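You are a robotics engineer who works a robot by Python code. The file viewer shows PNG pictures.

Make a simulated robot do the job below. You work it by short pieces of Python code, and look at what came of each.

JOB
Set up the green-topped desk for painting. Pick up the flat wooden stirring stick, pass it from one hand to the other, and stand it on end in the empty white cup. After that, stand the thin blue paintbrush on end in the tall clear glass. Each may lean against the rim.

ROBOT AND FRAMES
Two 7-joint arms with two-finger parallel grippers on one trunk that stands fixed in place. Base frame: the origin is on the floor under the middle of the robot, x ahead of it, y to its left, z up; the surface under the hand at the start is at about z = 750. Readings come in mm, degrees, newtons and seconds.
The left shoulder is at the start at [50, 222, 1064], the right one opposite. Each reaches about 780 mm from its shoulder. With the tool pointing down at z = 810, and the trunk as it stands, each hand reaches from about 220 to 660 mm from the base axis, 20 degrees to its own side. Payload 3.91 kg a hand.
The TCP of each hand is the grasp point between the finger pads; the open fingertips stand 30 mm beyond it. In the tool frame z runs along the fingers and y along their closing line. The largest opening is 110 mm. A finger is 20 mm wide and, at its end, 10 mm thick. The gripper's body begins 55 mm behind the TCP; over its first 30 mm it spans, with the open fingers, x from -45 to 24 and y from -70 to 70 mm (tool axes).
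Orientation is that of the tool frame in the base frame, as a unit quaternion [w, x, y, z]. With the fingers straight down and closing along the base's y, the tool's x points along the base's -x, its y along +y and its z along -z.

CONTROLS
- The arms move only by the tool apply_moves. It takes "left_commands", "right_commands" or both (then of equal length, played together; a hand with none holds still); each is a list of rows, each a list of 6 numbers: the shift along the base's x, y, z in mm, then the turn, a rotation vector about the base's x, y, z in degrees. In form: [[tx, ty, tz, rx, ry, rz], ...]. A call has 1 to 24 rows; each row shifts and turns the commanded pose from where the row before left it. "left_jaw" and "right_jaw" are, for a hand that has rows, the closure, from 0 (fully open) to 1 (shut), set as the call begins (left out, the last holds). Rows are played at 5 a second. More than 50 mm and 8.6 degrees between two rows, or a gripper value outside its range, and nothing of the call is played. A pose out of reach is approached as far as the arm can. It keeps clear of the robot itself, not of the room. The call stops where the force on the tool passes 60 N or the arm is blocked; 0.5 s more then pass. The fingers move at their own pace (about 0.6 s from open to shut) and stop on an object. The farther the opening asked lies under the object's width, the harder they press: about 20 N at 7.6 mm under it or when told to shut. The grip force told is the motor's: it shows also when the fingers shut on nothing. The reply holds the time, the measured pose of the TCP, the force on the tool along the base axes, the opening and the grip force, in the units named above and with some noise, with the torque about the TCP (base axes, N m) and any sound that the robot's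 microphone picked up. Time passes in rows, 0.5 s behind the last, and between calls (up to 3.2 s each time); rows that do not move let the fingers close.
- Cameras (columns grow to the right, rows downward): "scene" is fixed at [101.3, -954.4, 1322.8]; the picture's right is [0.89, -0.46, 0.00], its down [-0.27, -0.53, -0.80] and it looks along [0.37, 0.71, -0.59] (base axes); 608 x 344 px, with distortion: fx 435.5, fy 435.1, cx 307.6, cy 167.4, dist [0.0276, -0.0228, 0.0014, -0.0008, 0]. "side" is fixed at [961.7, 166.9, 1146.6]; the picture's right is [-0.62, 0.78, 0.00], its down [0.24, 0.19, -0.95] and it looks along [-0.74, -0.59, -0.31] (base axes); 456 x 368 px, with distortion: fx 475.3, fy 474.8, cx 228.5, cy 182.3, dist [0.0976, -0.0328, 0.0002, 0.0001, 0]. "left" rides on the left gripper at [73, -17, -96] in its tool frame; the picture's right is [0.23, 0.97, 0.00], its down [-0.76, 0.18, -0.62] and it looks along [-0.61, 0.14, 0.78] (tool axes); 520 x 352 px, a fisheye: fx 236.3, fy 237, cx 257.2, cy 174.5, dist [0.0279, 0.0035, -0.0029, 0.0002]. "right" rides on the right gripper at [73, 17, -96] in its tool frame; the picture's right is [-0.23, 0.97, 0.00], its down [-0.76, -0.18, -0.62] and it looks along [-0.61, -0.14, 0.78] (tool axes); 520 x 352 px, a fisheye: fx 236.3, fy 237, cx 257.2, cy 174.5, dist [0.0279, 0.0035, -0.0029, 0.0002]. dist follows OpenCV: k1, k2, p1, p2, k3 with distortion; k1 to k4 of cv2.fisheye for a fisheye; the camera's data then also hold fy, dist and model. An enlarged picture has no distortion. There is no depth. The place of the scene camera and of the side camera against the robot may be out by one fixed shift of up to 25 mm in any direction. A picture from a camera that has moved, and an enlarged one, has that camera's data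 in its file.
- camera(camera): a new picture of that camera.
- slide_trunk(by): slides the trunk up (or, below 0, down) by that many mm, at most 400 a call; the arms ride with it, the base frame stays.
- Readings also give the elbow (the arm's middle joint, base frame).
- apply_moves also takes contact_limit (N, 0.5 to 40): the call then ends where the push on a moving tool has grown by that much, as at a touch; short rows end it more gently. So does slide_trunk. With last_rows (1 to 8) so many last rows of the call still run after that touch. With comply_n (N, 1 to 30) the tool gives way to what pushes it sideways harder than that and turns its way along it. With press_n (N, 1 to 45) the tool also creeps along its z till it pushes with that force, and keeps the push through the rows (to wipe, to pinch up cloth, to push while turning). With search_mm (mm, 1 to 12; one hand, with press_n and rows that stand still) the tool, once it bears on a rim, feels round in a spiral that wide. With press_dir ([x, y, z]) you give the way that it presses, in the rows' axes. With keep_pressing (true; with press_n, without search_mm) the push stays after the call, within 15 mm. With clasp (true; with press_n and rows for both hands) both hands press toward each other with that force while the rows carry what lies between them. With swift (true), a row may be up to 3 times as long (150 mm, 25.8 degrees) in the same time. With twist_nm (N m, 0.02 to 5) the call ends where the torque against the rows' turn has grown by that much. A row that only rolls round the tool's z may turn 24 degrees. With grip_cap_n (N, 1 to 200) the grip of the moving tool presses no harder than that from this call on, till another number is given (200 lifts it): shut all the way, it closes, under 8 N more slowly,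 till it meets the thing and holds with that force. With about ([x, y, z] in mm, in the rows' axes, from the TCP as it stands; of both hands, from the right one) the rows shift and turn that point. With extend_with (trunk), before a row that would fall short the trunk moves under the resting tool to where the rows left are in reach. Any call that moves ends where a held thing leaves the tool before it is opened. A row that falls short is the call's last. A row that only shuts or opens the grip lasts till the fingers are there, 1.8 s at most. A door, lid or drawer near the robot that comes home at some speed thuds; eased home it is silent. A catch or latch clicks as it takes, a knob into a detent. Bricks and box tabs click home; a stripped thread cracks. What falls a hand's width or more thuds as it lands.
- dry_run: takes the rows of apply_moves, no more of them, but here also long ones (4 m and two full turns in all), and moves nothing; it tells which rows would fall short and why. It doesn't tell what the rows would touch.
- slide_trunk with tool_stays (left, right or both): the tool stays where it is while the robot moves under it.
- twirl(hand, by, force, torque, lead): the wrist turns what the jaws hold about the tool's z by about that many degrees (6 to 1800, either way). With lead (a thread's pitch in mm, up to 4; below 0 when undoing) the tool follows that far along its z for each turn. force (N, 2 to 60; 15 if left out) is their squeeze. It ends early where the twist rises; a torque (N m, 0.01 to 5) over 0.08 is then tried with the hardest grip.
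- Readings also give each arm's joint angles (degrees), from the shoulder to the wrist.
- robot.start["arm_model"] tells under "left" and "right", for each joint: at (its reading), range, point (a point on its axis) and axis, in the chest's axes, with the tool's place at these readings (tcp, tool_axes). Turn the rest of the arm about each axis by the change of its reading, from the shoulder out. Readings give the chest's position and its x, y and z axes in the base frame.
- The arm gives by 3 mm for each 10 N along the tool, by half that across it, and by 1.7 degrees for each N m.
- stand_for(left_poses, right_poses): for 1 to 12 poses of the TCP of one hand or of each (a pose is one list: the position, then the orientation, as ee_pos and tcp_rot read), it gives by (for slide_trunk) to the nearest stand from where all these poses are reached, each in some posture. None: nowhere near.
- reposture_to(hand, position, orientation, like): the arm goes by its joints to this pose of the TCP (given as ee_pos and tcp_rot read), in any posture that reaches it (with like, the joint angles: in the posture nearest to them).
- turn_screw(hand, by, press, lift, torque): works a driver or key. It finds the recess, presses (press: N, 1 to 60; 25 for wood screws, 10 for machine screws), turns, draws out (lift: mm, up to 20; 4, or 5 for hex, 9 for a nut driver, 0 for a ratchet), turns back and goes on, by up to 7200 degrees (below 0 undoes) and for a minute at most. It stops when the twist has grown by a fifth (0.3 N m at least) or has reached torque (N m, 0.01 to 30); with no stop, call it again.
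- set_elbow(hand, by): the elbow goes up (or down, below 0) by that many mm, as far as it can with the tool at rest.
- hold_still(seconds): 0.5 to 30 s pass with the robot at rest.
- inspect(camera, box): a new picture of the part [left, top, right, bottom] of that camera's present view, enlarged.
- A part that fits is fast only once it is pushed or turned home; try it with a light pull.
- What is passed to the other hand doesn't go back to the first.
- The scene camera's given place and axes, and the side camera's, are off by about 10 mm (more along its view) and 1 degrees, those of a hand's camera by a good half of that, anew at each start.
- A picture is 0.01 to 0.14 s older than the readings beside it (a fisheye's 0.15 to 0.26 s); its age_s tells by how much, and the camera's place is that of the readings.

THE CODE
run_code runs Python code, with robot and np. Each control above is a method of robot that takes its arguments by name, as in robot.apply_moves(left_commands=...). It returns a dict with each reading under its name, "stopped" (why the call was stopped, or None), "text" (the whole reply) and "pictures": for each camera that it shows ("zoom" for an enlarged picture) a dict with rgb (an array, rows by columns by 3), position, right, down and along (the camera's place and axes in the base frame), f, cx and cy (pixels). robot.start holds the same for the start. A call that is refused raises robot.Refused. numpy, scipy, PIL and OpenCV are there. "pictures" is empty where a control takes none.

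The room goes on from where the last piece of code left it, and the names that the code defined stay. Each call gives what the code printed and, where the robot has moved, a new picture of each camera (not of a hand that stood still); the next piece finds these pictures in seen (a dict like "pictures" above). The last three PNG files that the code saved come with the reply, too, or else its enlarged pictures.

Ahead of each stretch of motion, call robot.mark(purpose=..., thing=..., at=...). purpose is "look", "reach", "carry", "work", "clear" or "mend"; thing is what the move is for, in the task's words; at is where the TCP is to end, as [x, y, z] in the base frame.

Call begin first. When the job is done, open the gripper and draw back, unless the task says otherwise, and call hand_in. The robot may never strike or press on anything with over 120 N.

Request:
begin()

```text
The code runs in /workdir/runs/start0.
time: 0.0
left_ee_pos: [401.9, -38.6, 1004.9]
left_tcp_rot: [0.0, 0.0, 1.0, 0.001]
left_wrist_force: [-0.1, -0.9, -0.1]
left_moment: [-0.01, -0.01, -0.01]
left_gripper_width: 110.0
left_grip_force: 0.0
left_joint angles: [104.0, 6.8, -82.1, 85.6, -76.6, 100.4, -99.0]
left_elbow: [336.8, 239.2, 1139.1]
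right_ee_pos: [249.4, -317.8, 1082.0]
right_tcp_rot: [0.0, 0.001, 1.0, 0.0]
right_wrist_force: [0.3, 0.1, 0.7]
right_moment: [-0.04, 0.02, -0.01]
right_gripper_width: 109.8
right_grip_force: 0.2
right_joint angles: [14.3, 112.2, 23.4, 125.6, -48.7, 105.1, -136.8]
right_elbow: [39.3, -495.6, 1184.5]
trunk travel left (down, up): [-306.0, 177.0]
chest position: [-1.0, -1.1, 1063.2]
chest axes: [[1.0, 0.0, 0.0], [0.0, 1.0, 0.0], [0.0, 0.0, 1.0]]
at 0 s; pictures: scene, right, left, side
```

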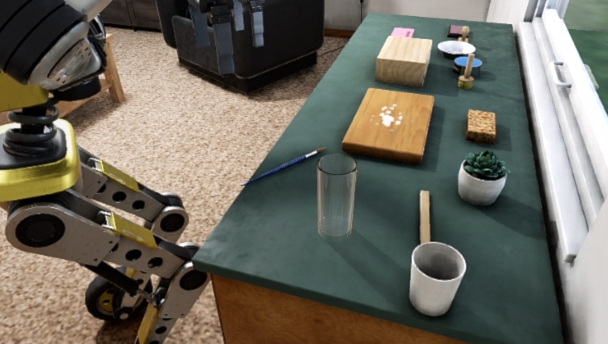

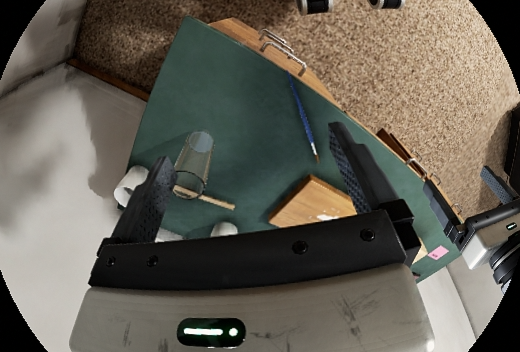

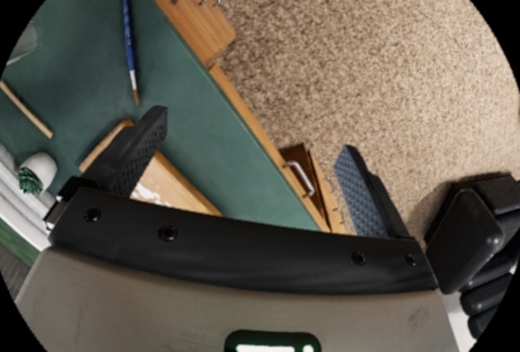

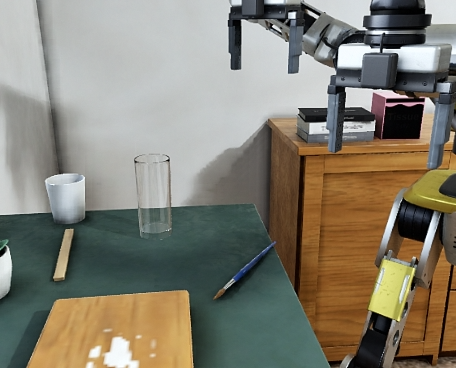

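```python
import cv2, json
from PIL import Image
print(robot.start.keys())
for k,v in robot.start['pictures'].items():
    print(k,{a:(b if a!='rgb' else b.shape) for a,b in v.items()})
print(robot.start['arm_model'])
z1=robot.inspect(camera='scene',box=[380,170,500,330])
z2=robot.inspect(camera='side',box=[20,140,190,300])
z3=robot.inspect(camera='scene',box=[230,130,380,250])
for z in (z1,z2,z3):
    print({a:(b if a!='rgb' else b.shape) for a,b in z['pictures']['zoom'].items()})
print(z1['text'])
```

```text
dict_keys(['stopped', 'text', 'time', 'left_ee_pos', 'left_tcp_rot', 'left_wrist_force', 'left_moment', 'left_gripper_width', 'left_grip_force', 'left_joint angles', 'left_elbow', 'right_ee_pos', 'right_tcp_rot', 'right_wrist_force', 'right_moment', 'right_gripper_width', 'right_grip_force', 'right_joint angles', 'right_elbow', 'trunk travel left (down, up)', 'chest position', 'chest axes', 'pictures', 'arm_model'])
scene {'position': array([ 101.3, -954.4, 1322.8]), 'right': array([ 0.8868, -0.4622,  0.    ]), 'down': array([-0.2748, -0.5272, -0.8041]), 'along': array([ 0.3717,  0.713 , -0.5945]), 'f': 435.5, 'cx': 307.6, 'cy': 167.4, 'fy': 435.1, 'dist': array([ 0.0276, -0.0228,  0.0014, -0.0008,  0.    ]), 'model': 'radial', 'age_s': 0.024, 'rgb': (344, 608, 3)}
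right {'position': array([ 176.6, -301.6, 1176.4]), 'right': array([ 2.270e-01,  9.739e-01, -6.000e-04]), 'down': array([ 0.7612, -0.177 ,  0.6238]), 'along': array([ 0.6075, -0.142 , -0.7815]), 'f': 236.3, 'cx': 257.2, 'cy': 174.5, 'fy': 237.0, 'dist': array([ 0.0279,  0.0035, -0.0029,  0.0002]), 'model': 'fisheye', 'age_s': 0.227, 'rgb': (352, 520, 3)}
left {'position': array([ 328.2,  -56.1, 1101.1]), 'right': array([-0.2269,  0.9739, -0.0013]), 'down': array([0.7618, 0.1783, 0.6229]), 'along': array([ 0.6068,  0.1404, -0.7823]), 'f': 236.3, 'cx': 257.2, 'cy': 174.5, 'fy': 237.0, 'dist': array([ 0.0279,  0.0035, -0.0029,  0.0002]), 'model': 'fisheye', 'age_s': 0.233, 'rgb': (352, 520, 3)}
side {'position': array([ 961.7,  166.9, 1146.6]), 'right': array([-0.6218,  0.7831,  0.    ]), 'down': array([ 0.2438,  0.1936, -0.9503]), 'along': array([-0.7442, -0.5909, -0.3113]), 'f': 475.3, 'cx': 228.5, 'cy': 182.3, 'fy': 474.8, 'dist': array([ 0.0976, -0.0328,  0.0002,  0.0001,  0.    ]), 'model': 'radial', 'age_s': 0.026, 'rgb': (368, 456, 3)}
{'left': {'at': [104.02, 6.77, -82.08, 85.58, -76.63, 100.36, -98.97], 'range': [[-66.0, 170.0], [-23.0, 147.0], [-147.0, 147.0], [2.0, 144.0], [-164.0, 164.0], [-115.0, 115.0], [-172.0, 172.0]], 'point': [[50.0, 157.8, 0.0], [50.0, 222.2, 0.0], [136.0, 232.8, 21.5], [338.3, 237.7, 74.8], [371.6, 152.0, 96.0], [401.7, -38.3, 131.2], [401.7, -38.3, 76.2]], 'axis': [[0.0, -1.0, 0.0], [-0.2422, 0.0, 0.9702], [-0.9635, -0.1179, -0.2405], [0.2557, -0.1367, -0.957], [-0.1539, 0.9716, -0.1799], [0.9877, 0.1565, -0.0001], [0.0001, 0.0001, 1.0]], 'slides': [False, False, False, False, False, False, False], 'tcp': [401.7, -38.3, -58.8], 'tool_axes': [[-1.0, -0.0006, 0.0001], [-0.0006, 1.0, -0.0001], [-0.0001, -0.0001, -1.0]]}, 'right': {'at': [14.28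, 112.21, 23.39, 125.59, -48.72, 105.1, -136.81], 'range': [[-66.0, 170.0], [-23.0, 147.0], [-147.0, 147.0], [2.0, 144.0], [-164.0, 164.0], [-115.0, 115.0], [-172.0, 172.0]], 'point': [[50.0, -157.8, 0.0], [50.0, -222.2, 0.0], [41.7, -304.9, 32.7], [38.2, -494.8, 120.7], [110.9, -447.2, 157.4], [248.7, -317.8, 208.4], [248.7, -317.8, 153.4]], 'axis': [[0.0, -1.0, 0.0], [-0.9691, 0.0, -0.2466], [-0.0932, -0.9258, 0.3664], [-0.5942, 0.347, 0.7256], [0.7039, 0.6608, 0.2605], [-0.6844, 0.7291, 0.0], [0.0001, 0.0, -1.0]], 'slides': [False, False, False, False, False, False, False], 'tcp': [248.8, -317.7, 18.4], 'tool_axes': [[-1.0, 0.0, -0.0001], [0.0, 1.0, 0.0], [0.0001, 0.0, -1.0]]}}
{'position': array([ 101.3, -954.4, 1322.8]), 'right': array([ 0.8868, -0.4622,  0.    ]), 'down': array([-0.2748, -0.5272, -0.8041]), 'along': array([ 0.3717,  0.713 , -0.5945]), 'f': 943.8, 'cx': 18.0, 'cy': -5.4, 'age_s': 0.024, 'rgb': (346, 608, 3)}
{'position': array([ 961.7,  166.9, 1146.6]), 'right': array([-0.6218,  0.7831,  0.    ]), 'down': array([ 0.2438,  0.1936, -0.9503]), 'along': array([-0.7442, -0.5909, -0.3113]), 'f': 1110.9, 'cx': 512.1, 'cy': 98.7, 'age_s': 0.026, 'rgb': (373, 456, 3)}
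{'position': array([ 101.3, -954.4, 1322.8]), 'right': array([ 0.8868, -0.4622,  0.    ]), 'down': array([-0.2748, -0.5272, -0.8041]), 'along': array([ 0.3717,  0.713 , -0.5945]), 'f': 1254.2, 'cx': 311.2, 'cy': 107.7, 'age_s': 0.024, 'rgb': (346, 608, 3)}
2.17 times; it has an f, cx and cy of its own
at 0 s; pictures: 002_zoom.png, 003_zoom.png, 004_zoom.png
```

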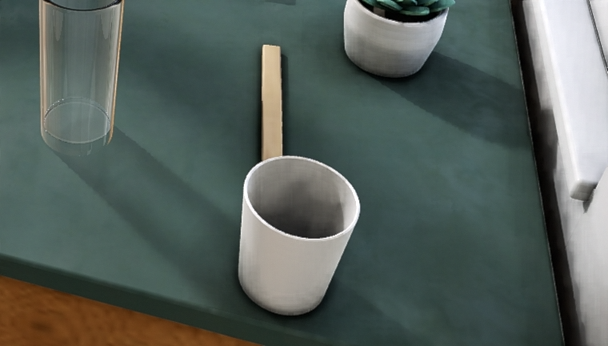

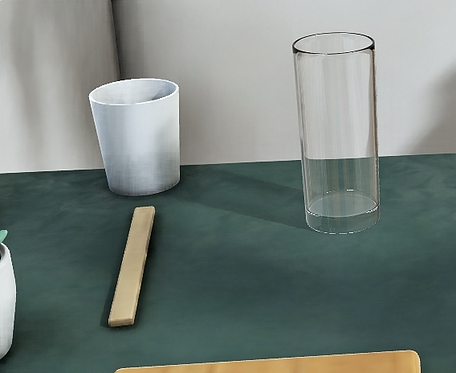

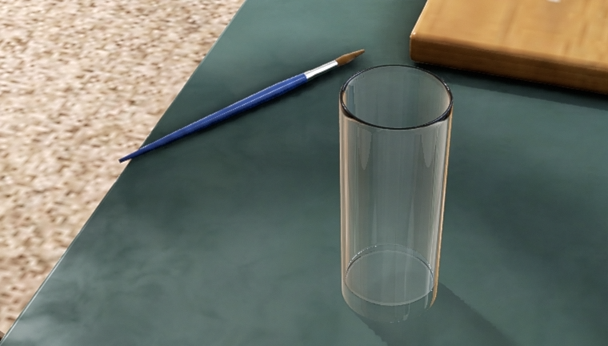

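```python
from scipy.spatial.transform import Rotation as Rot
from scipy.optimize import least_squares
np.set_printoptions(precision=1,suppress=True,linewidth=150)
def camR(c): return np.array([c['right'],c['down'],c['along']],float)
def ray(c,uv):
    K=np.array([[c['f'],0,c['cx']],[0,c.get('fy',c['f']),c['cy']],[0,0,1.]])
    p=np.array([[uv]],float)
    if c.get('model')=='fisheye': n=cv2.fisheye.undistortPoints(p,K,np.array(c['dist'],float).reshape(4,1))[0,0]
    elif c.get('model')=='radial': n=cv2.undistortPoints(p,K,np.array(c['dist'],float))[0,0]
    else: n=np.array([(uv[0]-c['cx'])/c['f'],(uv[1]-c['cy'])/c.get('fy',c['f'])])
    d=camR(c).T@np.array([n[0],n[1],1.]); return np.array(c['position'],float),d/np.linalg.norm(d)
def proj(c,P):
    P=np.atleast_2d(np.array(P,float)); Q=(P-c['position'])@camR(c).T
    K=np.array([[c['f'],0,c['cx']],[0,c.get('fy',c['f']),c['cy']],[0,0,1.]])
    if c.get('model')=='fisheye': u=cv2.fisheye.projectPoints(Q.reshape(-1,1,3),np.zeros(3),np.zeros(3),K,np.array(c['dist'],float).reshape(4,1))[0]
    else: u=cv2.projectPoints(Q.reshape(-1,1,3),np.zeros(3),np.zeros(3),K,np.array(c.get('dist',np.zeros(5)),float))[0]
    return u.reshape(-1,2)
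def onz(c,uv,z):
    o,d=ray(c,uv); return o+d*(z-o[2])/d[2]
def tri(*obs):
    A=np.zeros((3,3));b=np.zeros(3);rs=[ray(c,uv) for c,uv in obs]
    for o,d in rs:
        M=np.eye(3)-np.outer(d,d);A+=M;b+=M@o
    P=np.linalg.solve(A,b)
    return P,[round(float(np.linalg.norm(np.cross(P-o,d))),1) for o,d in rs]
def zoom(cam,box): return robot.inspect(camera=cam,box=box)['pictures']['zoom']
S0=robot.start['pictures']
Z1,Z2,Z3=[z['pictures']['zoom'] for z in (z1,z2,z3)]
Z4=zoom('right',[105,115,255,235])
Z5=zoom('right',[250,60,370,180])
Z6=zoom('side',[190,220,300,310])
```

```text
at 0 s; pictures: 005_zoom.png, 006_zoom.png, 007_zoom.png
```

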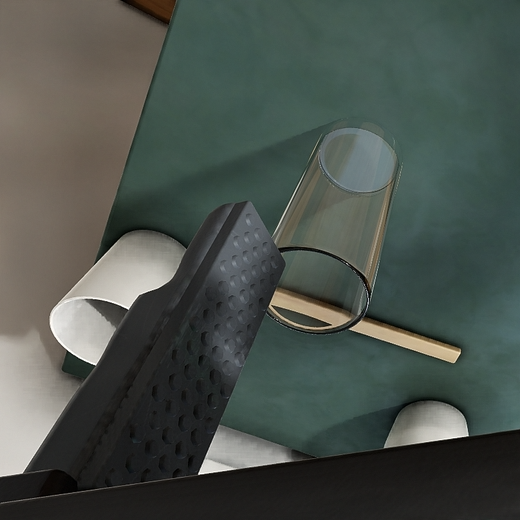

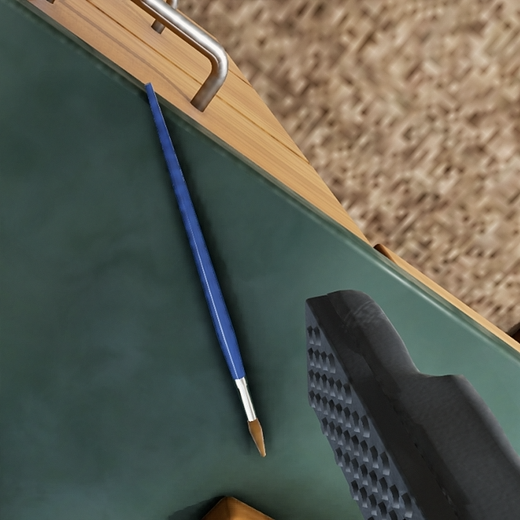

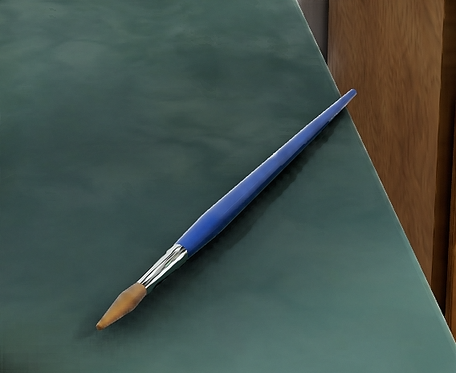

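```python
Z7=zoom('left',[0,0,200,150])
Z8=zoom('side',[30,220,110,290])
Z9=zoom('side',[210,0,456,180])
```

```text
at 0 s; pictures: 008_zoom.png, 009_zoom.png, 010_zoom.png
```

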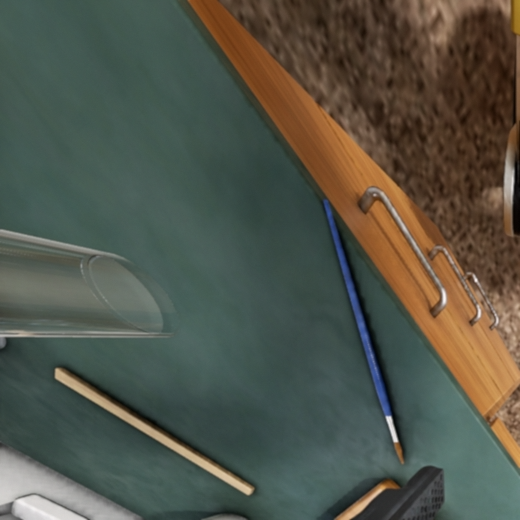

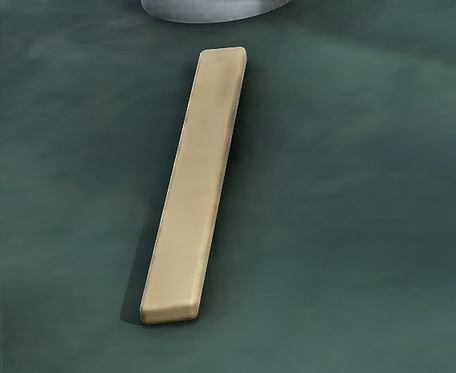

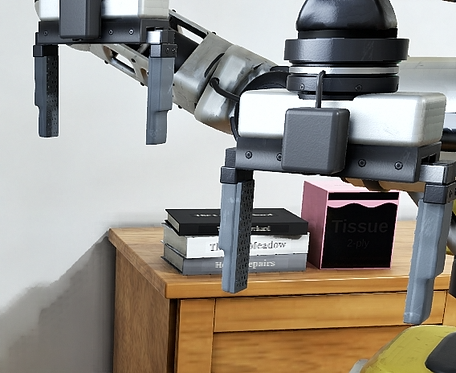

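```python
obs={
'brush_tip':[(Z3,(364.5,50.5)),(Z6,(97,327)),(Z5,(264,457)),(Z7,(402.5,464))],
'brush_end':[(Z3,(119.5,160)),(Z6,(355,91)),(Z5,(148.5,84)),(Z7,(326,200))],
'brush_fer':[(Z3,(305.5,75.5)),(Z6,(182,248)),(Z5,(240,378)),(Z7,(388.5,416))],
'stick_near':[(Z1,(271.5,45.5)),(Z8,(168,307)),(Z4,(457,356)),(Z7,(252,491))],
'stick_far':[(Z8,(222,49)),(Z7,(55,374))],
'glass_top':[(Z3,(396,97)),(Z2,(333.5,43.5)),(Z4,(317,290))],
'cup_top':[(Z1,(301.5,197)),(Z2,(134,92))],
}
for k,o in obs.items():
    print(k,*tri(*o))
    if 'top' not in k:
        for c,uv in o: print('    ',c['position'],onz(c,uv,755))
# fingertips
for h in('left','right'):
    p=np.array(robot.start[h+'_ee_pos'])
    print(h,proj(Z9,[p+[0,-60,-30],p+[0,60,-30]]))
```

```text
brush_tip [ 506.4 -231.1  761.4] [18.2, 10.3, 7.0, 13.6]
     [ 101.3 -954.4 1322.8] [ 530.8 -224.2  755. ]
     [ 961.7  166.9 1146.6] [ 482.8 -242.5  755. ]
     [ 176.6 -301.6 1176.4] [ 505.9 -236.   755. ]
     [ 328.2  -56.1 1101.1] [ 499.8 -221.   755. ]
brush_end [ 287.  -265.9  761.7] [16.8, 10.0, 7.5, 13.7]
     [ 101.3 -954.4 1322.8] [ 304.4 -265.8  755. ]
     [ 961.7  166.9 1146.6] [ 255.8 -278.5  755. ]
     [ 176.6 -301.6 1176.4] [ 286.9 -272.8  755. ]
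     [ 328.2  -56.1 1101.1] [ 278.7 -257.   755. ]
brush_fer [ 447.4 -240.1  763.1] [19.2, 11.0, 7.1, 14.2]
     [ 101.3 -954.4 1322.8] [ 472.1 -233.5  755. ]
     [ 961.7  166.9 1146.6] [ 418.5 -253.2  755. ]
     [ 176.6 -301.6 1176.4] [ 448.4 -245.4  755. ]
     [ 328.2  -56.1 1101.1] [ 440.4 -230.8  755. ]
stick_near [ 604.4 -461.4  758.1] [18.3, 9.8, 7.6, 15.5]
     [ 101.3 -954.4 1322.8] [ 631.  -455.5  755. ]
     [ 961.7  166.9 1146.6] [ 588.5 -481.7  755. ]
     [ 176.6 -301.6 1176.4] [ 597.  -462.2  755. ]
     [ 328.2  -56.1 1101.1] [ 593.3 -442.7  755. ]
stick_far [ 482.6 -599.1  762.7] [10.8, 10.8]
     [ 961.7  166.9 1146.6] [ 462.7 -639.4  755. ]
     [ 328.2  -56.1 1101.1] [ 480.3 -591.3  755. ]
glass_top [ 393.6 -468.1  909.7] [13.1, 8.0, 11.9]
cup_top [ 449.9 -668.6  852.4] [6.9, 6.9]
left [[235.3 313.2]
 [412.6 346.2]]
right [[ 51.4 156. ]
 [156.9 164.8]]
at 0 s; pictures: none, as the robot has not moved
```

```python
def quat(R):
    q=Rot.from_matrix(R).as_quat(); return [float(q[3]),float(q[0]),float(q[1]),float(q[2])]
def qR(q): return Rot.from_quat([q[1],q[2],q[3],q[0]]).as_matrix()
def unit(v): v=np.array(v,float); return v/np.linalg.norm(v)
def frame(z,x):
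    z=unit(z); x=np.array(x,float); x=unit(x-z*(x@z)); return np.column_stack([x,np.cross(z,x),z])
for name,p in (('stick near end',[590,-468,785]),('over cup',[450,-668,930]),('over glass',[394,-468,930])):
    for el in (0,20,45,90):
        d=unit([p[0]-50,p[1]-222,0]); z=d*np.cos(np.radians(el))+np.array([0,0,-1])*np.sin(np.radians(el))
        R=frame(z,-d+np.array([0,0,-1.]))
        r=robot.stand_for(left_poses=[list(p)+quat(R)])
        print('left',name,el,r['text'][:120])
u=unit([0.637,0.77,0])
for s in (1,-1):
    R=frame([0,0,-1],s*u)
    print('right stick',s,robot.stand_for(right_poses=[[515,-558,782]+quat(R)])['text'])
print('cabinet foot',onz(S0['side'],(400,360),0), onz(S0['side'],(330,362),0))
ZR1=zoom('right',[130,135,200,205])
ZR2=zoom('right',[305,100,375,170])
```

```text
left stick near end 0 by: None
left stick near end 20 by: None
left stick near end 45 by: None
left stick near end 90 by: None
left over cup 0 by: None
left over cup 20 by: None
left over cup 45 by: None
left over cup 90 by: None
left over glass 0 by: None
left over glass 20 by: None
left over glass 45 by: None
left over glass 90 by: None
right stick 1 by: None
right stick -1 by: None
cabinet foot [-559.9 -257.7    0. ] [-390.3 -444.2    0. ]
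at 0 s; pictures: scene, side, 025_zoom.png, 026_zoom.png
```

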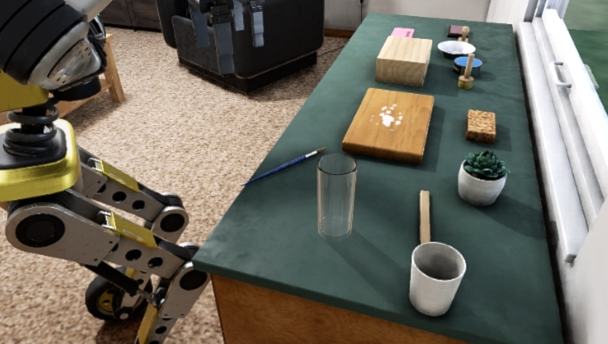

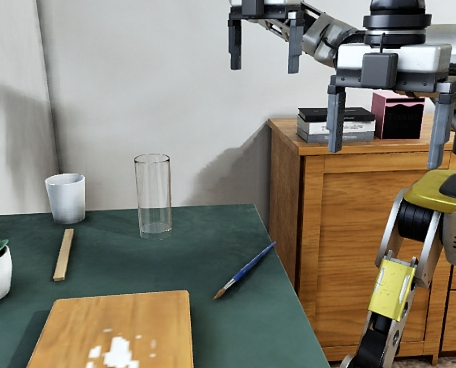

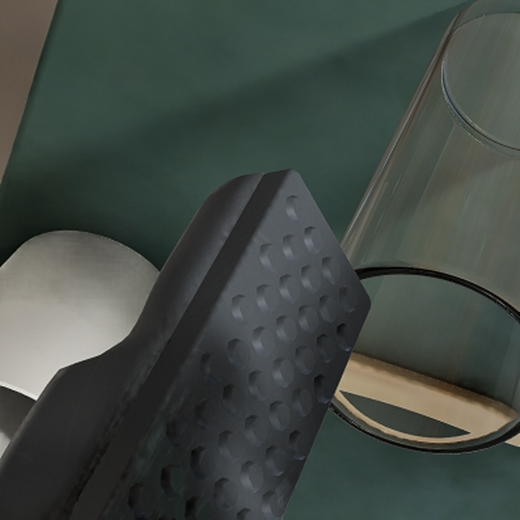

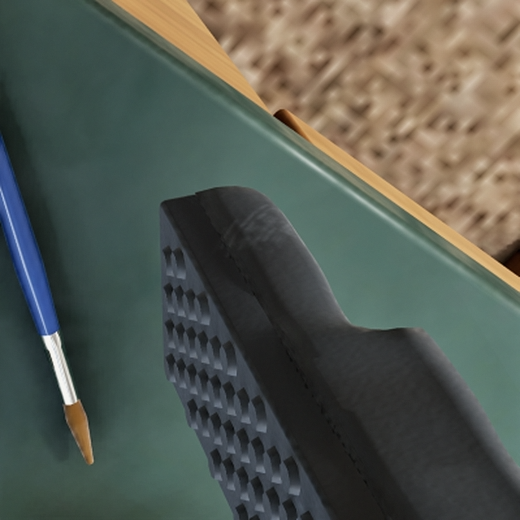

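```python
AM=robot.start['arm_model']
def fk(h,q,chest=(0,0,1064)):
    m=AM[h]; R=np.eye(3); t=np.zeros(3); pts=[]
    for i in range(7):
        p=np.array(m['point'][i]); pts.append(R@p+t)
        Ri=Rot.from_rotvec(unit(m['axis'][i])*np.radians(q[i]-m['at'][i])).as_matrix()
        t=t+R@(p-Ri@p); R=R@Ri
    return R@np.array(m['tcp'])+t+chest, R@np.array(m['tool_axes']).T, np.array(pts)+chest
def rv(R): return np.degrees(Rot.from_matrix(R).as_rotvec())
def RV(v): return Rot.from_rotvec(np.radians(np.array(v,float))).as_matrix()
st=robot.start
pR=np.array(st['right_ee_pos']);RR=qR(st['right_tcp_rot'])
n=np.array([u[1],-u[0],0])
for s in (1,-1):
  for tilt in (0,4,8,15):
    R=frame(n*np.sin(np.radians(tilt))+np.array([0,0,-1])*np.cos(np.radians(tilt)),s*u)
    p=np.array([515,-558,782.])
    r=robot.dry_run(right_commands=[list(p+[0,0,170]-pR)+list(rv(R@RR.T)),[0,0,-170,0,0,0]])
    print(s,tilt,robot.stand_for(right_poses=[list(p)+quat(R)])['text'],'|',r['text'])
print(r.keys())
```

```text
1 0 by: None | right hand would fall short: row 2 (row 2: joint 1 at its end (1 is at the shoulder); short by 122.0 mm and 0.0 degrees; another posture of the arm reaches the last pose; with extend_with the robot looks for a place from which the rows are in reach)
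1 4 by: None | right hand would fall short: row 2 (row 2: joint 1 at its end (1 is at the shoulder); short by 67.0 mm and 0.0 degrees; another posture of the arm reaches the last pose; with extend_with the robot looks for a place from which the rows are in reach)
1 8 by: -100.0 | right hand would fall short: row 2 (row 2: joint 1 at its end (1 is at the shoulder); short by 38.0 mm and 0.0 degrees; another posture of the arm reaches the last pose; with extend_with the robot looks for a place from which the rows are in reach)
1 15 by: -100.0 | right hand would fall short: row 2 (row 2: joint 1 at its end (1 is at the shoulder); short by 7.0 mm and 0.0 degrees; another posture of the arm reaches the last pose; with extend_with the robot looks for a place from which the rows are in reach)
-1 0 by: None | right hand would fall short: row 1, 2 (row 1: joint 7 at its end (1 is at the shoulder); short by 235.0 mm and 31.0 degrees; another posture of the arm reaches the last pose; with extend_with the robot looks for a place from which the rows are in reach)
-1 4 by: None | right hand would fall short: row 1, 2 (row 1: joint 7 at its end (1 is at the shoulder); short by 234.0 mm and 31.0 degrees; another posture of the arm reaches the last pose; with extend_with the robot looks for a place from which the rows are in reach)
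-1 8 by: -100.0 | right hand would fall short: row 1, 2 (row 1: joint 7 at its end (1 is at the shoulder); short by 234.0 mm and 32.0 degrees; another posture of the arm reaches the last pose; with extend_with the robot looks for a place from which the rows are in reach)
-1 15 by: -100.0 | right hand would fall short: row 1, 2 (row 1: joint 7 at its end (1 is at the shoulder); short by 232.0 mm and 32.0 degrees; another posture of the arm reaches the last pose; with extend_with the robot looks for a place from which the rows are in reach)
dict_keys(['stopped', 'text', 'right hand would fall short', 'pictures'])
at 0 s; pictures: scene, side
```

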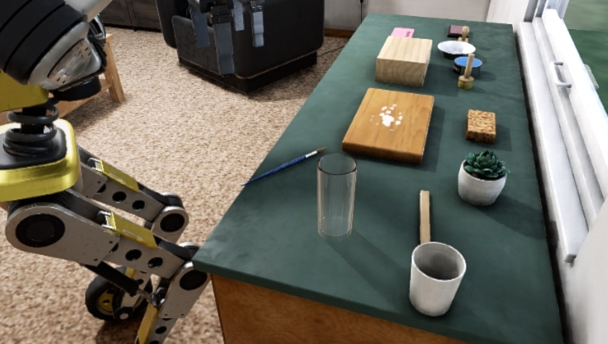

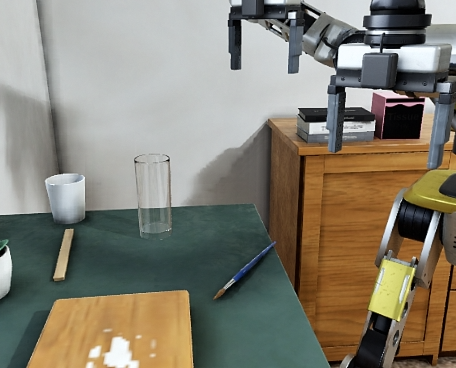

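```python
ZA=zoom('scene',[330,80,450,170])
ZB=zoom('side',[20,270,210,368])
ZC=zoom('right',[255,150,365,240])
```

```text
at 0 s; pictures: 045_zoom.png, 046_zoom.png, 047_zoom.png
```

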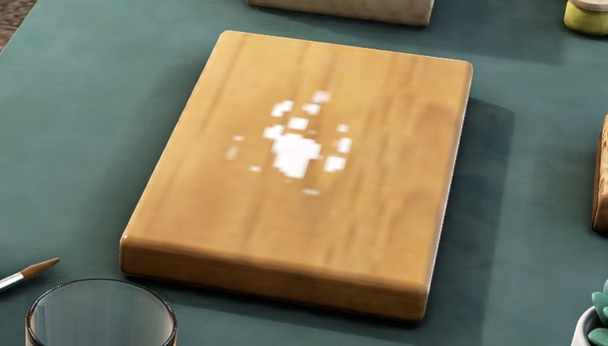

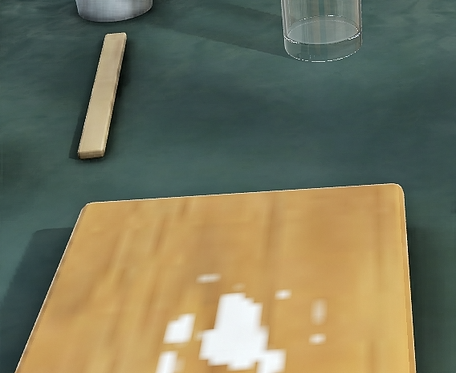

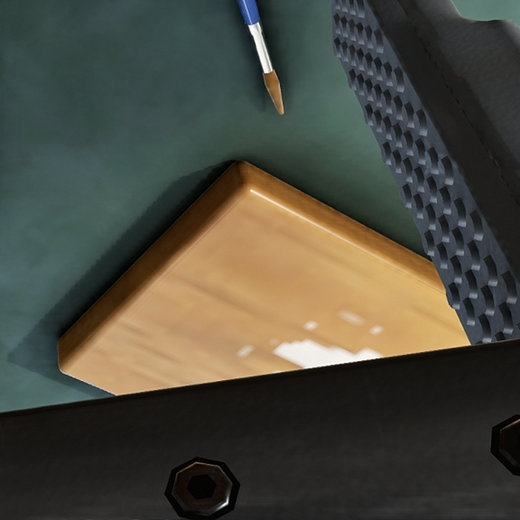

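```python
ZD=zoom('scene',[160,230,260,290])
ZE=zoom('side',[215,175,295,240])
ZF=zoom('right',[150,0,230,70])
```

```text
at 0 s; pictures: 048_zoom.png, 049_zoom.png, 050_zoom.png
```

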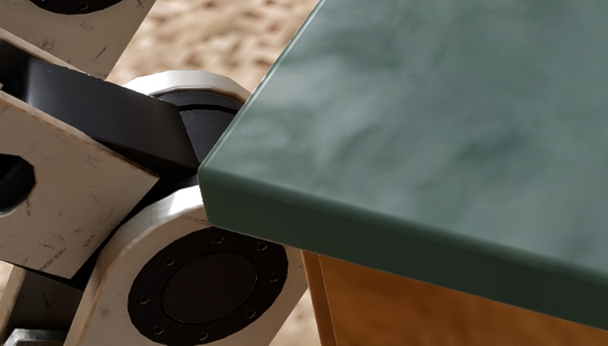

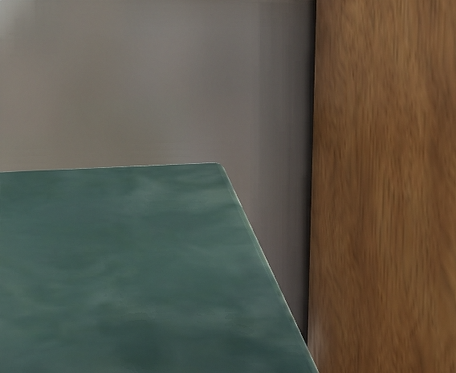

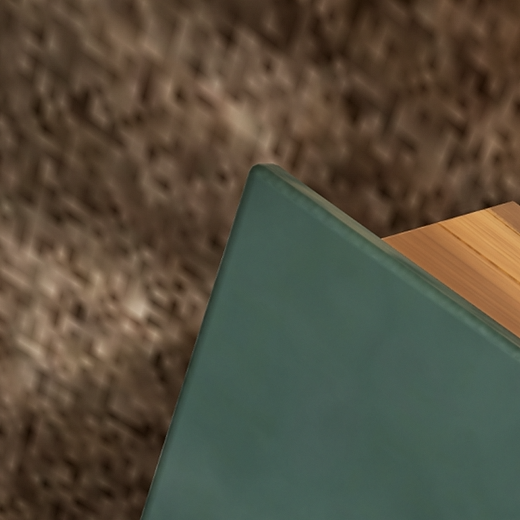

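```python
ZG=zoom('side',[215,0,315,85])
ZH=zoom('side',[320,70,456,180])
ZI=zoom('side',[25,160,110,235])
```

```text
at 0 s; pictures: 051_zoom.png, 052_zoom.png, 053_zoom.png
```

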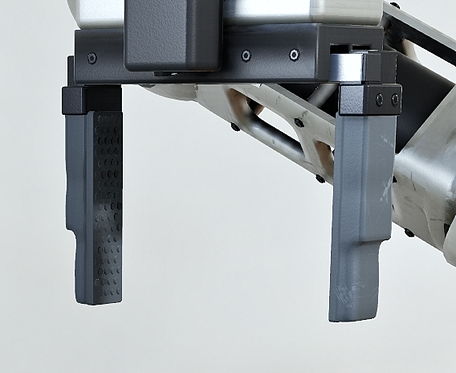

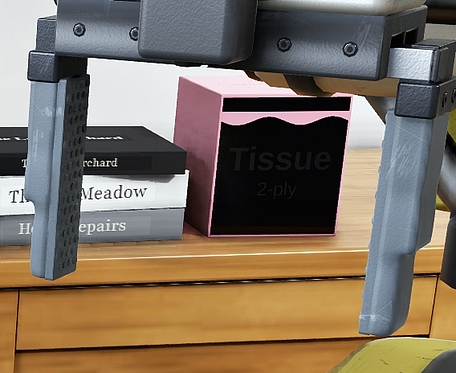

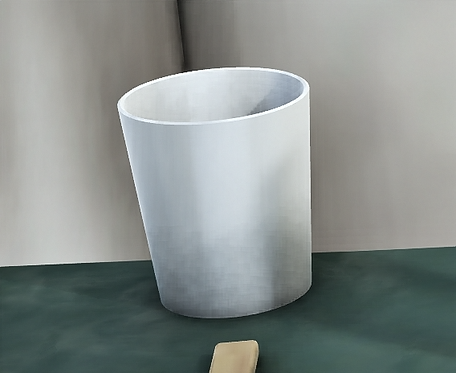

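```python
pL=np.array(st['left_ee_pos']);RL=qR(st['left_tcp_rot'])
def tag(c,cid,Rm=np.eye(3)): c['id']=cid; c['Rm']=Rm; return c
for c in (Z1,Z3,ZA,ZD,S0['scene']): tag(c,'scene')
for c in (Z2,Z6,Z8,Z9,ZB,ZE,ZG,ZH,ZI,S0['side']): tag(c,'side')
for c in (Z4,Z5,ZR1,ZR2,ZC,ZF,S0['right']): tag(c,'right',RR)
for c in (Z7,S0['left']): tag(c,'left',RL)
print([c['position'] for c in (Z4,Z5,ZR1,ZR2,ZC,ZF)])
obs.update({
'spotA':[(ZA,(311,192)),(ZB,(208.5,278.5)),(ZC,(245,351))],
'spotB':[(ZA,(255,169)),(ZB,(283,294)),(ZC,(311,326))],
'spotC':[(ZA,(238.5,138.5)),(ZB,(317,339)),(ZC,(377,330))],
'corner':[(ZD,(201,169)),(ZE,(220,164)),(ZF,(256,168))],
'glass_in':[(Z3,(389,274)),(Z2,(342,204)),(Z4,(358,160))],
})
known=[(ZG,(92,305),pR+[10,-55,-30]),(ZG,(122,302),pR+[-10,-55,-30]),(ZG,(329,322),pR+[10,55,-30]),
(ZH,(52,281),pL+[10,-55,-30]),(ZH,(76,272),pL+[-10,-55,-30]),(ZH,(359,333),pL+[10,55,-30])]
pRc=Z4['position']-RR@[73,17,-96]
known_h=[(ZR1,(294,167),pRc+RR@[10,-55,30]),(ZR1,(371,303),pRc+RR@[-10,-55,30]),(ZR2,(160,202),pRc+RR@[10,55,30]),(ZR2,(165,374),pRc+RR@[-10,55,30])]
for c,uv,P in known_h: print(uv,proj(c,P))
IDS=['scene','side','right','left']
CAL={k:np.zeros(6) for k in IDS}
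def fix(c,cal=None):
    e=(cal or CAL)[c['id']]; Rm=c['Rm']; Rc=Rm@RV(e[3:])@Rm.T
    d=dict(c); d['position']=c['position']+Rm@e[:3]
    for k in('right','down','along'): d[k]=Rc@c[k]
    return d
zprior={'corner':(749,2),'brush_fer':(755,2)}
def bundle():
    global CAL,PTS
    names=list(obs); pre={k:[(c,*ray(c,uv)) for c,uv in obs[k]] for k in names}
    prek=[(c,*ray(c,uv),P,1.0) for c,uv,P in known]+[(c,*ray(c,uv),P,0.6) for c,uv,P in known_h]
    def res(x,verbose=False):
        cal={k:x[6*i:6*i+6] for i,k in enumerate(IDS)}; Rc={k:RV(cal[k][3:]) for k in IDS}; r=[]
        def one(c,o,d,P):
            Rm=c['Rm']; return np.cross(P-(o+Rm@cal[c['id']][:3]),Rm@Rc[c['id']]@Rm.T@d)
        for k in IDS:
            s=(18,1.) if k in('scene','side') else (5,.6)
            r+=list(cal[k][:3]/s[0])+list(cal[k][3:]/s[1])
        for j,k in enumerate(names):
            P=x[24+3*j:27+3*j]; es=[one(c,o,d,P) for c,o,d in pre[k]]
            for e in es: r+=list(e/0.9)
            if k in zprior: r.append((P[2]-zprior[k][0])/zprior[k][1])
            if verbose: print(k,P,[round(float(np.linalg.norm(e)),1) for e in es])
        for c,o,d,P,s in prek:
            e=one(c,o,d,P); r+=list(e/s)
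            if verbose: print(' known',c['id'],round(float(np.linalg.norm(e)),1),end=';')
        return np.array(r)
    x0=np.r_[np.zeros(24),np.concatenate([tri(*obs[k])[0] for k in names])]
    s=least_squares(res,x0,loss='soft_l1',f_scale=2); res(s.x,True); print()
    CAL={k:s.x[6*i:6*i+6] for i,k in enumerate(IDS)}; PTS={k:s.x[24+3*j:27+3*j] for j,k in enumerate(names)}
    for k in IDS: print(k,np.round(CAL[k],2).tolist())
bundle()
```

```text
[array([ 176.6, -301.6, 1176.4]), array([ 176.6, -301.6, 1176.4]), array([ 176.6, -301.6, 1176.4]), array([ 176.6, -301.6, 1176.4]), array([ 176.6, -301.6, 1176.4]), array([ 176.6, -301.6, 1176.4])]
(294, 167) [[320.9 109.8]]
(371, 303) [[406.  265.6]]
(160, 202) [[272.4 115.7]]
(165, 374) [[269.9 307.1]]
brush_tip [ 499.2 -221.8  756.6] [0.5, 0.3, 0.1, 0.7]
brush_end [ 278.6 -260.6  753.4] [0.1, 0.7, 1.1, 0.3]
brush_fer [ 440.5 -231.8  757.1] [0.7, 1.3, 0.6, 0.2]
stick_near [ 597.5 -450.1  753.2] [0.7, 0.4, 0.6, 0.7]
stick_far [ 481.5 -595.3  756. ] [0.3, 0.3]
glass_top [ 387.2 -459.6  897.2] [0.5, 1.7, 1.5]
cup_top [ 441.5 -656.4  832.6] [0.1, 0.1]
spotA [ 655.  -255.8  776.6] [0.1, 0.1, 0.2]
spotB [ 640.6 -216.7  777.1] [0.2, 0.0, 0.2]
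spotC [ 653.2 -179.1  776.9] [0.1, 0.2, 0.2]
corner [ 138.6 -410.3  750.9] [0.4, 0.6, 1.1]
glass_in [ 385.1 -460.7  762.4] [0.4, 1.0, 1.2]
 known side 0.8; known side 0.8; known side 1.1; known side 0.6; known side 0.9; known side 0.6; known right 0.4; known right 0.5; known right 0.3; known right 0.4;
scene [-9.48, -0.38, -18.55, 1.07, 0.52, 0.77]
side [-9.31, -2.75, -20.36, 0.21, 0.19, 0.06]
right [9.38, 7.5, -6.16, -0.25, 0.01, -0.71]
left [0.98, -0.23, -0.34, 0.24, -0.15, -0.06]
at 0 s; pictures: none, as the robot has not moved
```

```python
def fitcirc(P):
    P=np.array(P);A=np.c_[2*P[:,:2],np.ones(len(P))];s=np.linalg.lstsq(A,(P[:,:2]**2).sum(1),rcond=None)[0]
    return s[:2],round(float(np.sqrt(s[2]+s[0]**2+s[1]**2)),1)
f1,f2,f3,f4,f7,f8,fI=[fix(c) for c in (Z1,Z2,Z3,Z4,Z7,Z8,ZI)]
print('cup rim scene',fitcirc([onz(f1,p,832.6) for p in [(243.5,187),(287,155.5),(360,208),(316,240),(262,222),(335,170)]]))
print('cup rim side',fitcirc([onz(fI,p,832.6) for p in [(117,105),(309,86),(225,67),(190,124)]]))
print('cup foot scene',fitcirc([onz(f1,p,750) for p in [(241,287),(260,308),(290,315.5),(312,310),(322,300)]]))
print('cup foot side',fitcirc([onz(fI,p,751) for p in [(161,304),(220,318),(280,309),(311,285)]]))
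print('glass rim',fitcirc([onz(f3,p,897.2) for p in [(339,97),(453,100),(395,64.5),(398,130)]]),fitcirc([onz(f4,p,897.2) for p in [(305,246),(370,293),(325,334),(280,322)]]))
for z in (754,756,758):
    print(z,'stick top corners side',[onz(f8,p,z) for p in [(199,50),(245,46.5),(194,304),(140.5,306.5)]])
    print(z,'scene',[onz(f1,p,z) for p in [(262.5,45),(280.5,45.5),(262,158),(282.5,155)]])
print('stick near bottom',[onz(f8,p,750) for p in [(142,324),(196,320)]])
fs=fix(S0['scene']);fd=fix(S0['side'])
print('pot',fitcirc([onz(f1,p,750) for p in [(346,52),(365,71),(395,78),(420,69)]]))
print('desk',[onz(fs,p,750) for p in [(194,259),(368,14),(513,24),(561,340),(490,343)]])
print('board',[onz(fs,p,777) for p in [(343,142),(422,156),(434,96),(368,88)]])
print('cabinet', onz(fix(S0['right']),(66,63),0),onz(fix(S0['right']),(148,100),0),onz(fix(S0['right']),(83,5),0))
```

```text
cup rim scene (array([ 441.6, -655.4]), 36.7)
cup rim side (array([ 439.6, -659.3]), 37.5)
cup foot scene (array([ 438.8, -657.1]), 29.8)
cup foot side (array([ 444.3, -650.1]), 29.7)
glass rim (array([ 387.3, -459.5]), 31.9) (array([ 387.2, -461.3]), 31.7)
754 stick top corners side [array([ 484.9, -604.4,  754. ]), array([ 472.7, -594.3,  754. ]), array([ 592.3, -445.2,  754. ]), array([ 602.9, -456. ,  754. ])]
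754 scene [array([ 590.9, -445.7,  754. ]), array([ 605., -454.,  754.]), array([ 499.2, -559.9,  754. ]), array([ 515.8, -564.9,  754. ])]
756 stick top corners side [array([ 487.5, -600.3,  756. ]), array([ 475.2, -590.2,  756. ]), array([ 594.2, -441.9,  756. ]), array([ 604.8, -452.7,  756. ])]
756 scene [array([ 589.1, -447.6,  756. ]), array([ 603.1, -455.8,  756. ]), array([ 497.7, -561.4,  756. ]), array([ 514.3, -566.3,  756. ])]
758 stick top corners side [array([ 490. , -596.1,  758. ]), array([ 477.8, -586.1,  758. ]), array([ 596.2, -438.6,  758. ]), array([ 606.7, -449.3,  758. ])]
758 scene [array([ 587.3, -449.4,  758. ]), array([ 601.3, -457.6,  758. ]), array([ 496.3, -562.8,  758. ]), array([ 512.7, -567.7,  758. ])]
stick near bottom [array([ 604.7, -453.3,  750. ]), array([ 593.5, -443.1,  750. ])]
pot (array([ 683.6, -504. ]), 33.6)
desk [array([ 141.4, -409.7,  750. ]), array([1154.1,  606.2,  750. ]), array([1565.9,  214.1,  750. ]), array([ 555.9, -793. ,  750. ]), array([ 465.8, -752. ,  750. ])]
board [array([ 527.9, -247.3,  777. ]), array([ 647.6, -374.7,  777. ]), array([ 855.2, -165.4,  777. ]), array([729.6, -40.6, 777. ])]
cabinet [   38.8 -1400.      0. ] [ 443.2 -969.3    0. ] [ -201.9 -1132.9     0. ]
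at 0 s; pictures: none, as the robot has not moved
```

```python
def ik(h,p,R,q0,chest=(0,0,1064),w=0.02,elbow=None):
    lo,hi=np.array(AM[h]['range']).T
    def r(q):
        P,Q,pts=fk(h,q,chest)
        e=np.r_[P-p,3*rv(Q@R.T),w*(q-q0)]
        if elbow is not None: e=np.r_[e,0.02*(pts[3]-elbow)]
        return e
    s=least_squares(r,np.clip(q0,lo+1.1,hi-1.1),bounds=(lo+1,hi-1)); P,Q,pts=fk(h,s.x,chest)
    return s.x,round(float(np.linalg.norm(P-p)),1),round(float(np.linalg.norm(rv(Q@R.T))),1),pts[3],pts[5]
A_near=np.array([597.5,-450,753.]);A_far=np.array([481,-596,753.]);u=unit(A_near-A_far);n=np.array([u[1],-u[0],0])
CUP=np.array([441,-656,750.]);GL=np.array([386.5,-460,750.])
G=A_far+u*68;G[2]=781
qR0=np.array(st['right_joint angles']);qL0=np.array(st['left_joint angles'])
for s in (1,-1):
    R=frame([0,0,-1],s*u)
    for q0 in ([60,45,0,30,0,80,0],[70,50,60,30,-90,80,0],[70,50,60,30,90,-80,0],[70,50,-60,30,90,80,0],[70,50,-60,30,-90,80,0],[90,50,120,30,-60,80,0],qR0):
        print(s,ik('right',G,R,np.array(q0,float),w=0.003))
```

```text
1 (array([ 75.2,  46.3, -76.3,  26.5, -97.2,  82.2, -72. ]), 0.0, 0.0, array([ 263.5, -424.2, 1012.5]), array([ 523.4, -542.7,  971. ]))
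1 (array([  63.8,   38.3,  -16.3,   26.5, -149. ,   92.3,  -78.5]), 0.0, 0.0, array([ 271.3, -402.1,  976.5]), array([ 523.4, -542.7,  971. ]))
1 (array([ 63.2,  34.4,   1. ,  26.6,  13.9, -93.9,  97.7]), 0.0, 0.0, array([ 278.1, -390.6,  971. ]), array([ 523.4, -542.7,  971. ]))
1 (array([ 65.4,  27.7,  30.3,  26.5, 163. ,  93.7, -89.5]), 0.0, 0.0, array([ 292.5, -369.4,  971.7]), array([ 523.4, -542.7,  971. ]))
1 (array([  73.9,   46.1,  -71.4,   26.5, -101. ,   83.1,  -72.1]), 0.0, 0.0, array([ 263.3, -423.5, 1009.3]), array([ 523.4, -542.7,  971. ]))
1 (array([ 91.9,  26.9, 146. ,  26.5,  35.7,  69.6, -93.4]), 0.0, 0.0, array([ 310.8, -366.8, 1055.9]), array([ 523.4, -542.7,  971. ]))
1 (array([  66.6,   42.4,  -38.4,   26.5, -128.7,   89.1,  -74.9]), 0.0, 0.0, array([ 265.6, -413.8,  987.8]), array([ 523.4, -542.7,  971. ]))
-1 (array([ 74.5,  46.1, -73.6,  26.3, -99.3,  82.7, 107.8]), 0.0, 0.0, array([ 263.7, -423.5, 1010.8]), array([ 523.4, -543. ,  971. ]))
-1 (array([  63.3,   35.1,   -2.1,   26.3, -163. ,   93.6,   98.4]), 0.0, 0.0, array([ 276.9, -392.8,  972.2]), array([ 523.4, -543. ,  971. ]))
-1 (array([ 63.9,  38.2, -16.3,  26.3,  30.9, -92.2, -78.6]), 0.0, 0.0, array([ 271.6, -402. ,  976.9]), array([ 523.4, -543. ,  971. ]))
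-1 (array([ 65.9,  27.1,  33.6,  26.3, 159.5,  93.3,  89.7]), 0.0, 0.0, array([ 294.2, -367.5,  973.2]), array([ 523.4, -543. ,  971. ]))
-1 (array([  72.8,   45.7,  -67. ,   26.3, -104.7,   84. ,  107.6]), 0.0, 0.0, array([ 263.5, -422.4, 1006.3]), array([ 523.4, -543. ,  971. ]))
-1 (array([ 91.8,  27. , 146. ,  26.3,  35.7,  69.7,  86.6]), 0.0, 0.0, array([ 310.6, -367.1, 1055.5]), array([ 523.4, -543. ,  971. ]))
-1 (array([ -65. ,  146. ,  -17.5,   60.4, -163. ,  -42.7, -100.7]), 28.6, 12.3, array([ 278.7, -393.6, 1149.6]), array([ 459. , -543. ,  980.7]))
at 0 s; pictures: none, as the robot has not moved
```

```python
Rg=frame([0,0,-1],u)
for zt in (920,980):
    qg=ik('right',[G[0],G[1],zt],Rg,np.array([85,46,-65,26,-100,95,-72.]),w=0.01); print(qg)
    for t in np.linspace(0,1,9):
        P,Q,pts=fk('right',qR0+(qg[0]-qR0)*t); print('  ',P,np.round(Q[:,2],2).tolist(),pts[3])
# later stages
def dirv(az,el): a,e=np.radians([az,el]); return np.array([np.cos(a)*np.cos(e),np.sin(a)*np.cos(e),np.sin(e)])
qn=np.array([70,50,-70,80,-80,70,-30.])
print('handover R',ik('right',[430,-170,930],frame(dirv(90,-50),dirv(90,40)),qn))
print('handover R2',ik('right',[430,-170,930],frame(dirv(90,-60),dirv(90,30)),qn))
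print('handover L',ik('left',[430,-70,985],frame(-dirv(90,40),[-1,0,0]),qL0))
print('cup',ik('right',[441,-656,800],frame(dirv(-25,-20),[0,0,1]),qn))
print('cup hi',ik('right',[441,-656,980],frame(dirv(-25,-20),[0,0,1]),qn))
print('cup mid',ik('right',[430,-110,900],frame(dirv(35,-20),[0,0,1]),qn))
print('L over',ik('left',[430,-110,1110],frame([0,0,-1],[-1,0,0]),qL0))
print('brush',ik('right',[430,-233,781],frame([0,0,-1],dirv(10,0)),qn))
for az in (-30,0,20,45):
    for z in (930,1080):
        print('glass',az,z,ik('right',np.array([386,-460,z])-27*dirv(az,0),frame(dirv(az,0),[0,0,1]),qn))
```

```text
(array([  89. ,   49.2,  -69.8,   32.4, -106.9,   99.7,  -69.7]), 0.0, 0.0, array([ 259. , -435.1, 1067.2]), array([ 523.4, -542.7, 1110. ]))
   [ 248.7 -317.6 1082.5] [0.0, 0.0, -1.0] [  38.2 -494.8 1184.7]
   [ 292.9 -369.  1090.3] [0.13, 0.16, -0.98] [  36.8 -509.6 1142.9]
   [ 332.6 -423.8 1077.1] [0.22, 0.28, -0.94] [  48.6 -518.  1102.9]
   [ 370.9 -469.7 1044.7] [0.27, 0.34, -0.9] [  72.2 -519.7 1068.7]
   [ 409.2 -500.  1000.8] [0.26, 0.37, -0.89] [ 105.3 -514.7 1043.7]
   [ 446.2 -515.   956.4] [0.22, 0.36, -0.91] [ 144.5 -503.2 1030.4]
   [ 478.9 -521.4  922.2] [0.15, 0.3, -0.94] [ 185.8 -485.7 1030. ]
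   [ 505.2 -528.4  907.4] [0.07, 0.18, -0.98] [ 225.2 -462.7 1042.7]
   [ 523.4 -542.8  920. ] [-0.0, 0.0, -1.0] [ 259.  -435.1 1067.2]
(array([  98.4,   44.6,  -72.1,   23.7, -109.7,  104.8,  -74. ]), 0.0, 0.0, array([ 272. , -417.7, 1102.9]), array([ 523.4, -542.7, 1170. ]))
   [ 248.7 -317.6 1082.5] [0.0, 0.0, -1.0] [  38.2 -494.8 1184.7]
   [ 294.  -373.9 1094.8] [0.14, 0.17, -0.97] [  36.5 -510.4 1140. ]
   [ 334.  -432.9 1083.7] [0.24, 0.29, -0.93] [  50.5 -518.6 1097.9]
   [ 373.7 -480.1 1051.9] [0.29, 0.36, -0.89] [  78.4 -519.2 1063.6]
   [ 414.7 -508.3 1010.1] [0.28, 0.39, -0.88] [ 116.6 -512.2 1041.5]
   [ 454.4 -519.4  971.3] [0.23, 0.38, -0.9] [ 160.4 -497.8 1034.3]
   [ 488.4 -522.6  947.5] [0.15, 0.32, -0.94] [ 204.3 -476.7 1043. ]
   [ 512.6 -528.3  948. ] [0.07, 0.19, -0.98] [ 243.  -449.7 1066.7]
   [ 523.4 -542.8  980. ] [0.0, -0.0, -1.0] [ 272.  -417.7 1102.9]
handover R (array([ 70.1,  59.4, -62.4, 105.5, -67.9,  74.8, -47.8]), 0.0, 0.0, array([ 210.1, -469.4, 1015.9]), array([ 429.9, -292.1, 1075.6]))
handover R2 (array([ 75.8,  56.2, -66. , 106.2, -74.4,  81.1, -41.2]), 0.0, 0.0, array([ 227.3, -459.4, 1027.6]), array([ 429.9, -264.9, 1094.6]))
handover L (array([  78.9,   24.5,  -67.9,   99.3,  -81.5,   61.1, -110. ]), 0.0, 0.0, array([ 324.6,  329. , 1017.7]), array([ 430. ,   75.5, 1107.2]))
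cup (array([ 49.3,  89.7, -90.3,  81.6, -48. , -23.8, -27.6]), 0.0, 0.0, array([  66.1, -519.8, 1050.1]), array([ 279.3, -580.5,  865.1]))
cup hi (array([  95.1,  103.9,  -97.3,   94.8, -131.6,   23.7,   43.3]), 0.0, 0.0, array([  -1.8, -515.9, 1056.9]), array([ 279.3, -580.5, 1045.1]))
cup mid (array([   8.3,   34.8,  -21. ,  136.6, -150.6,   54.2,   12.7]), 0.0, 0.0, array([ 104.2, -386.4,  820.9]), array([ 283.7, -212.3,  965.1]))
L over (array([ 116.5,  -15.3,  -78.3,   44.5,  -74.2,  110.7, -114.7]), 0.0, 0.0, array([ 300.6,  125.1, 1193.2]), array([ 430., -110., 1300.]))
brush (array([  68. ,   52.1,  -79.4,  104.2, -104.6,   86.6,   41.3]), 0.0, 0.0, array([ 235.4, -444.9,  993.1]), array([ 430.1, -232.9,  971. ]))
glass -30 930 (array([ 143.7,  146. , -137.7,  139.7, -163. ,   41.3,   34.3]), 18.1, 14.0, array([ -79.8, -399.8,  862.4]), array([ 186.7, -396.6,  973.5]))
glass -30 1080 (array([ 163. ,  127.5, -135. ,  143. , -163. ,   67.1,   43.3]), 24.4, 2.8, array([  13.6, -466.9,  897.2]), array([ 211.7, -375.5, 1086.3]))
glass 0 930 (array([  82.5,  119.3, -116.5,  126.9,  -85.4,  -30.3,  -20. ]), 0.0, 0.0, array([ -80.3, -490.5, 1072.3]), array([ 169. , -459.9,  930.1]))
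glass 0 1080 (array([ 116.5,  129.2,  -99.2,  133.9, -109.4,   20.4,   14.5]), 0.0, 0.0, array([-103.2, -465.5,  984.2]), array([ 169. , -460. , 1080.1]))
glass 20 930 (array([ -7.2,  19.2,  60. , 111.1, -82.2,  73.4, -55.5]), 0.0, 0.0, array([  25.3, -336.6,  789.6]), array([ 182.1, -534.1,  930.1]))
glass 20 1080 (array([ 119.7,  125.3, -100.4,  117.3,  -41.8,   34.1,  -52. ]), 0.0, 0.0, array([ -83.8, -476.5,  983.5]), array([ 182.1, -534.1, 1080.1]))
glass 45 930 (array([ 139.2,  119.4, -137.4,   87.1,  -20.4,   67.1,  -93.3]), 0.0, 0.0, array([ -26.7, -488.3,  952.9]), array([ 232.5, -613.4,  930.1]))
glass 45 1080 (array([107.8, 110.8, -97.6,  93.1, -10.6,  63.2, -79.4]), 0.0, 0.0, array([ -32.2, -507.5, 1034.9]), array([ 232.5, -613.4, 1080.1]))
at 0 s; pictures: none, as the robot has not moved
```

```python
cur=dict(st)
def show(r,hands=('left','right')):
    cur.update({k:v for k,v in r.items() if k not in('pictures',)})
    print('t',r.get('time'),'stopped:',r.get('stopped'),'chest',r.get('chest position'))
    for h in hands:
        if h+'_ee_pos' in r:
            R=qR(r[h+'_tcp_rot'])
            print(' ',h,r[h+'_ee_pos'],'z',np.round(R[:,2],3).tolist(),'x',np.round(R[:,0],3).tolist(),'F',r[h+'_wrist_force'],'w',r[h+'_gripper_width'],'g',r[h+'_grip_force'],'\n     q',r[h+'_joint angles'],'el',r[h+'_elbow'])
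    ex={k:v for k,v in r.items() if k not in st}
    if ex: print('  extra',ex)
def pose(h): return np.array(cur[h+'_ee_pos'],float),qR(cur[h+'_tcp_rot'])
def path(p0,R0,way,step=40,astep=7.5,N=None,ease=True):
    # smooth path through waypoints [(p,R),...]; gives rows
    from scipy.interpolate import PchipInterpolator
    from scipy.spatial.transform import Slerp
    P=np.array([p0]+[w[0] for w in way],float);Rs=Rot.from_matrix([R0]+[w[1] for w in way])
    d=np.maximum(np.linalg.norm(np.diff(P,axis=0),axis=1)/step,np.degrees((Rs[1:]*Rs[:-1].inv()).magnitude())/astep)+1e-6
    s=np.r_[0,np.cumsum(d)]
    N=N or max(2,int(np.ceil(s[-1]*(1.15 if ease else 1))))
    w=np.ones(N)
    if ease and N>=4: w[0]=w[-1]=.5
    t=np.r_[0,np.cumsum(w)]/w.sum()*s[-1]; t=np.clip(t,0,s[-1])
    Pp=PchipInterpolator(s,P)(t);Rp=Slerp(s,Rs)(t)
    return [[float(v) for v in np.r_[Pp[i+1]-Pp[i],np.degrees((Rp[i+1]*Rp[i].inv()).as_rotvec())]] for i in range(N)]
robot.mark(purpose='reach',thing='flat wooden stirring stick',at=[float(v) for v in G])
p1=[512.,-534.,970.]
q1=ik('right',p1,Rg,np.array([92,46,-72,32,-105,100,-72.]),w=0.01);print(q1)
r=robot.reposture_to(hand='right',position=p1,orientation=quat(Rg),like=[float(v) for v in q1[0]]);show(r)
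rows=path(*pose('right'),[([G[0],G[1],850],Rg)],step=35)
d=robot.dry_run(right_commands=rows+[[0,0,-70,0,0,0]]);print(d['text'])
H1=tag(robot.camera(camera='right')['pictures']['right'],'right',pose('right')[1])
Image.fromarray(H1['rgb']).save('h1.png')
```

```text
(array([  94.7,   51.9,  -71.9,   39. , -105.5,  105.8,  -66.1]), 0.0, 0.0, array([ 247.4, -444.8, 1086.6]), array([ 512. , -533.9, 1160. ]))
t 3.2 stopped: None chest [-1.0, -1.1, 1063.6]
  left [401.9, -38.6, 1004.9] z [0.0, 0.002, -1.0] x [-1.0, 0.0, 0.0] F [-0.3, -0.4, -0.4] w 110.0 g 0.1 
     q [104.4, 6.8, -82.6, 85.6, -76.2, 99.9, -99.1] el [336.0, 238.0, 1140.7]
  right [511.5, -534.5, 969.8] z [0.003, 0.004, -1.0] x [0.627, 0.779, 0.004] F [0.3, -0.3, 0.3] w 109.8 g 0.0 
     q [94.8, 51.9, -72.2, 38.8, -105.2, 105.7, -65.9] el [247.8, -444.8, 1088.5]
every row is in reach
at 3 s; pictures: scene, right, side, h1.png
```

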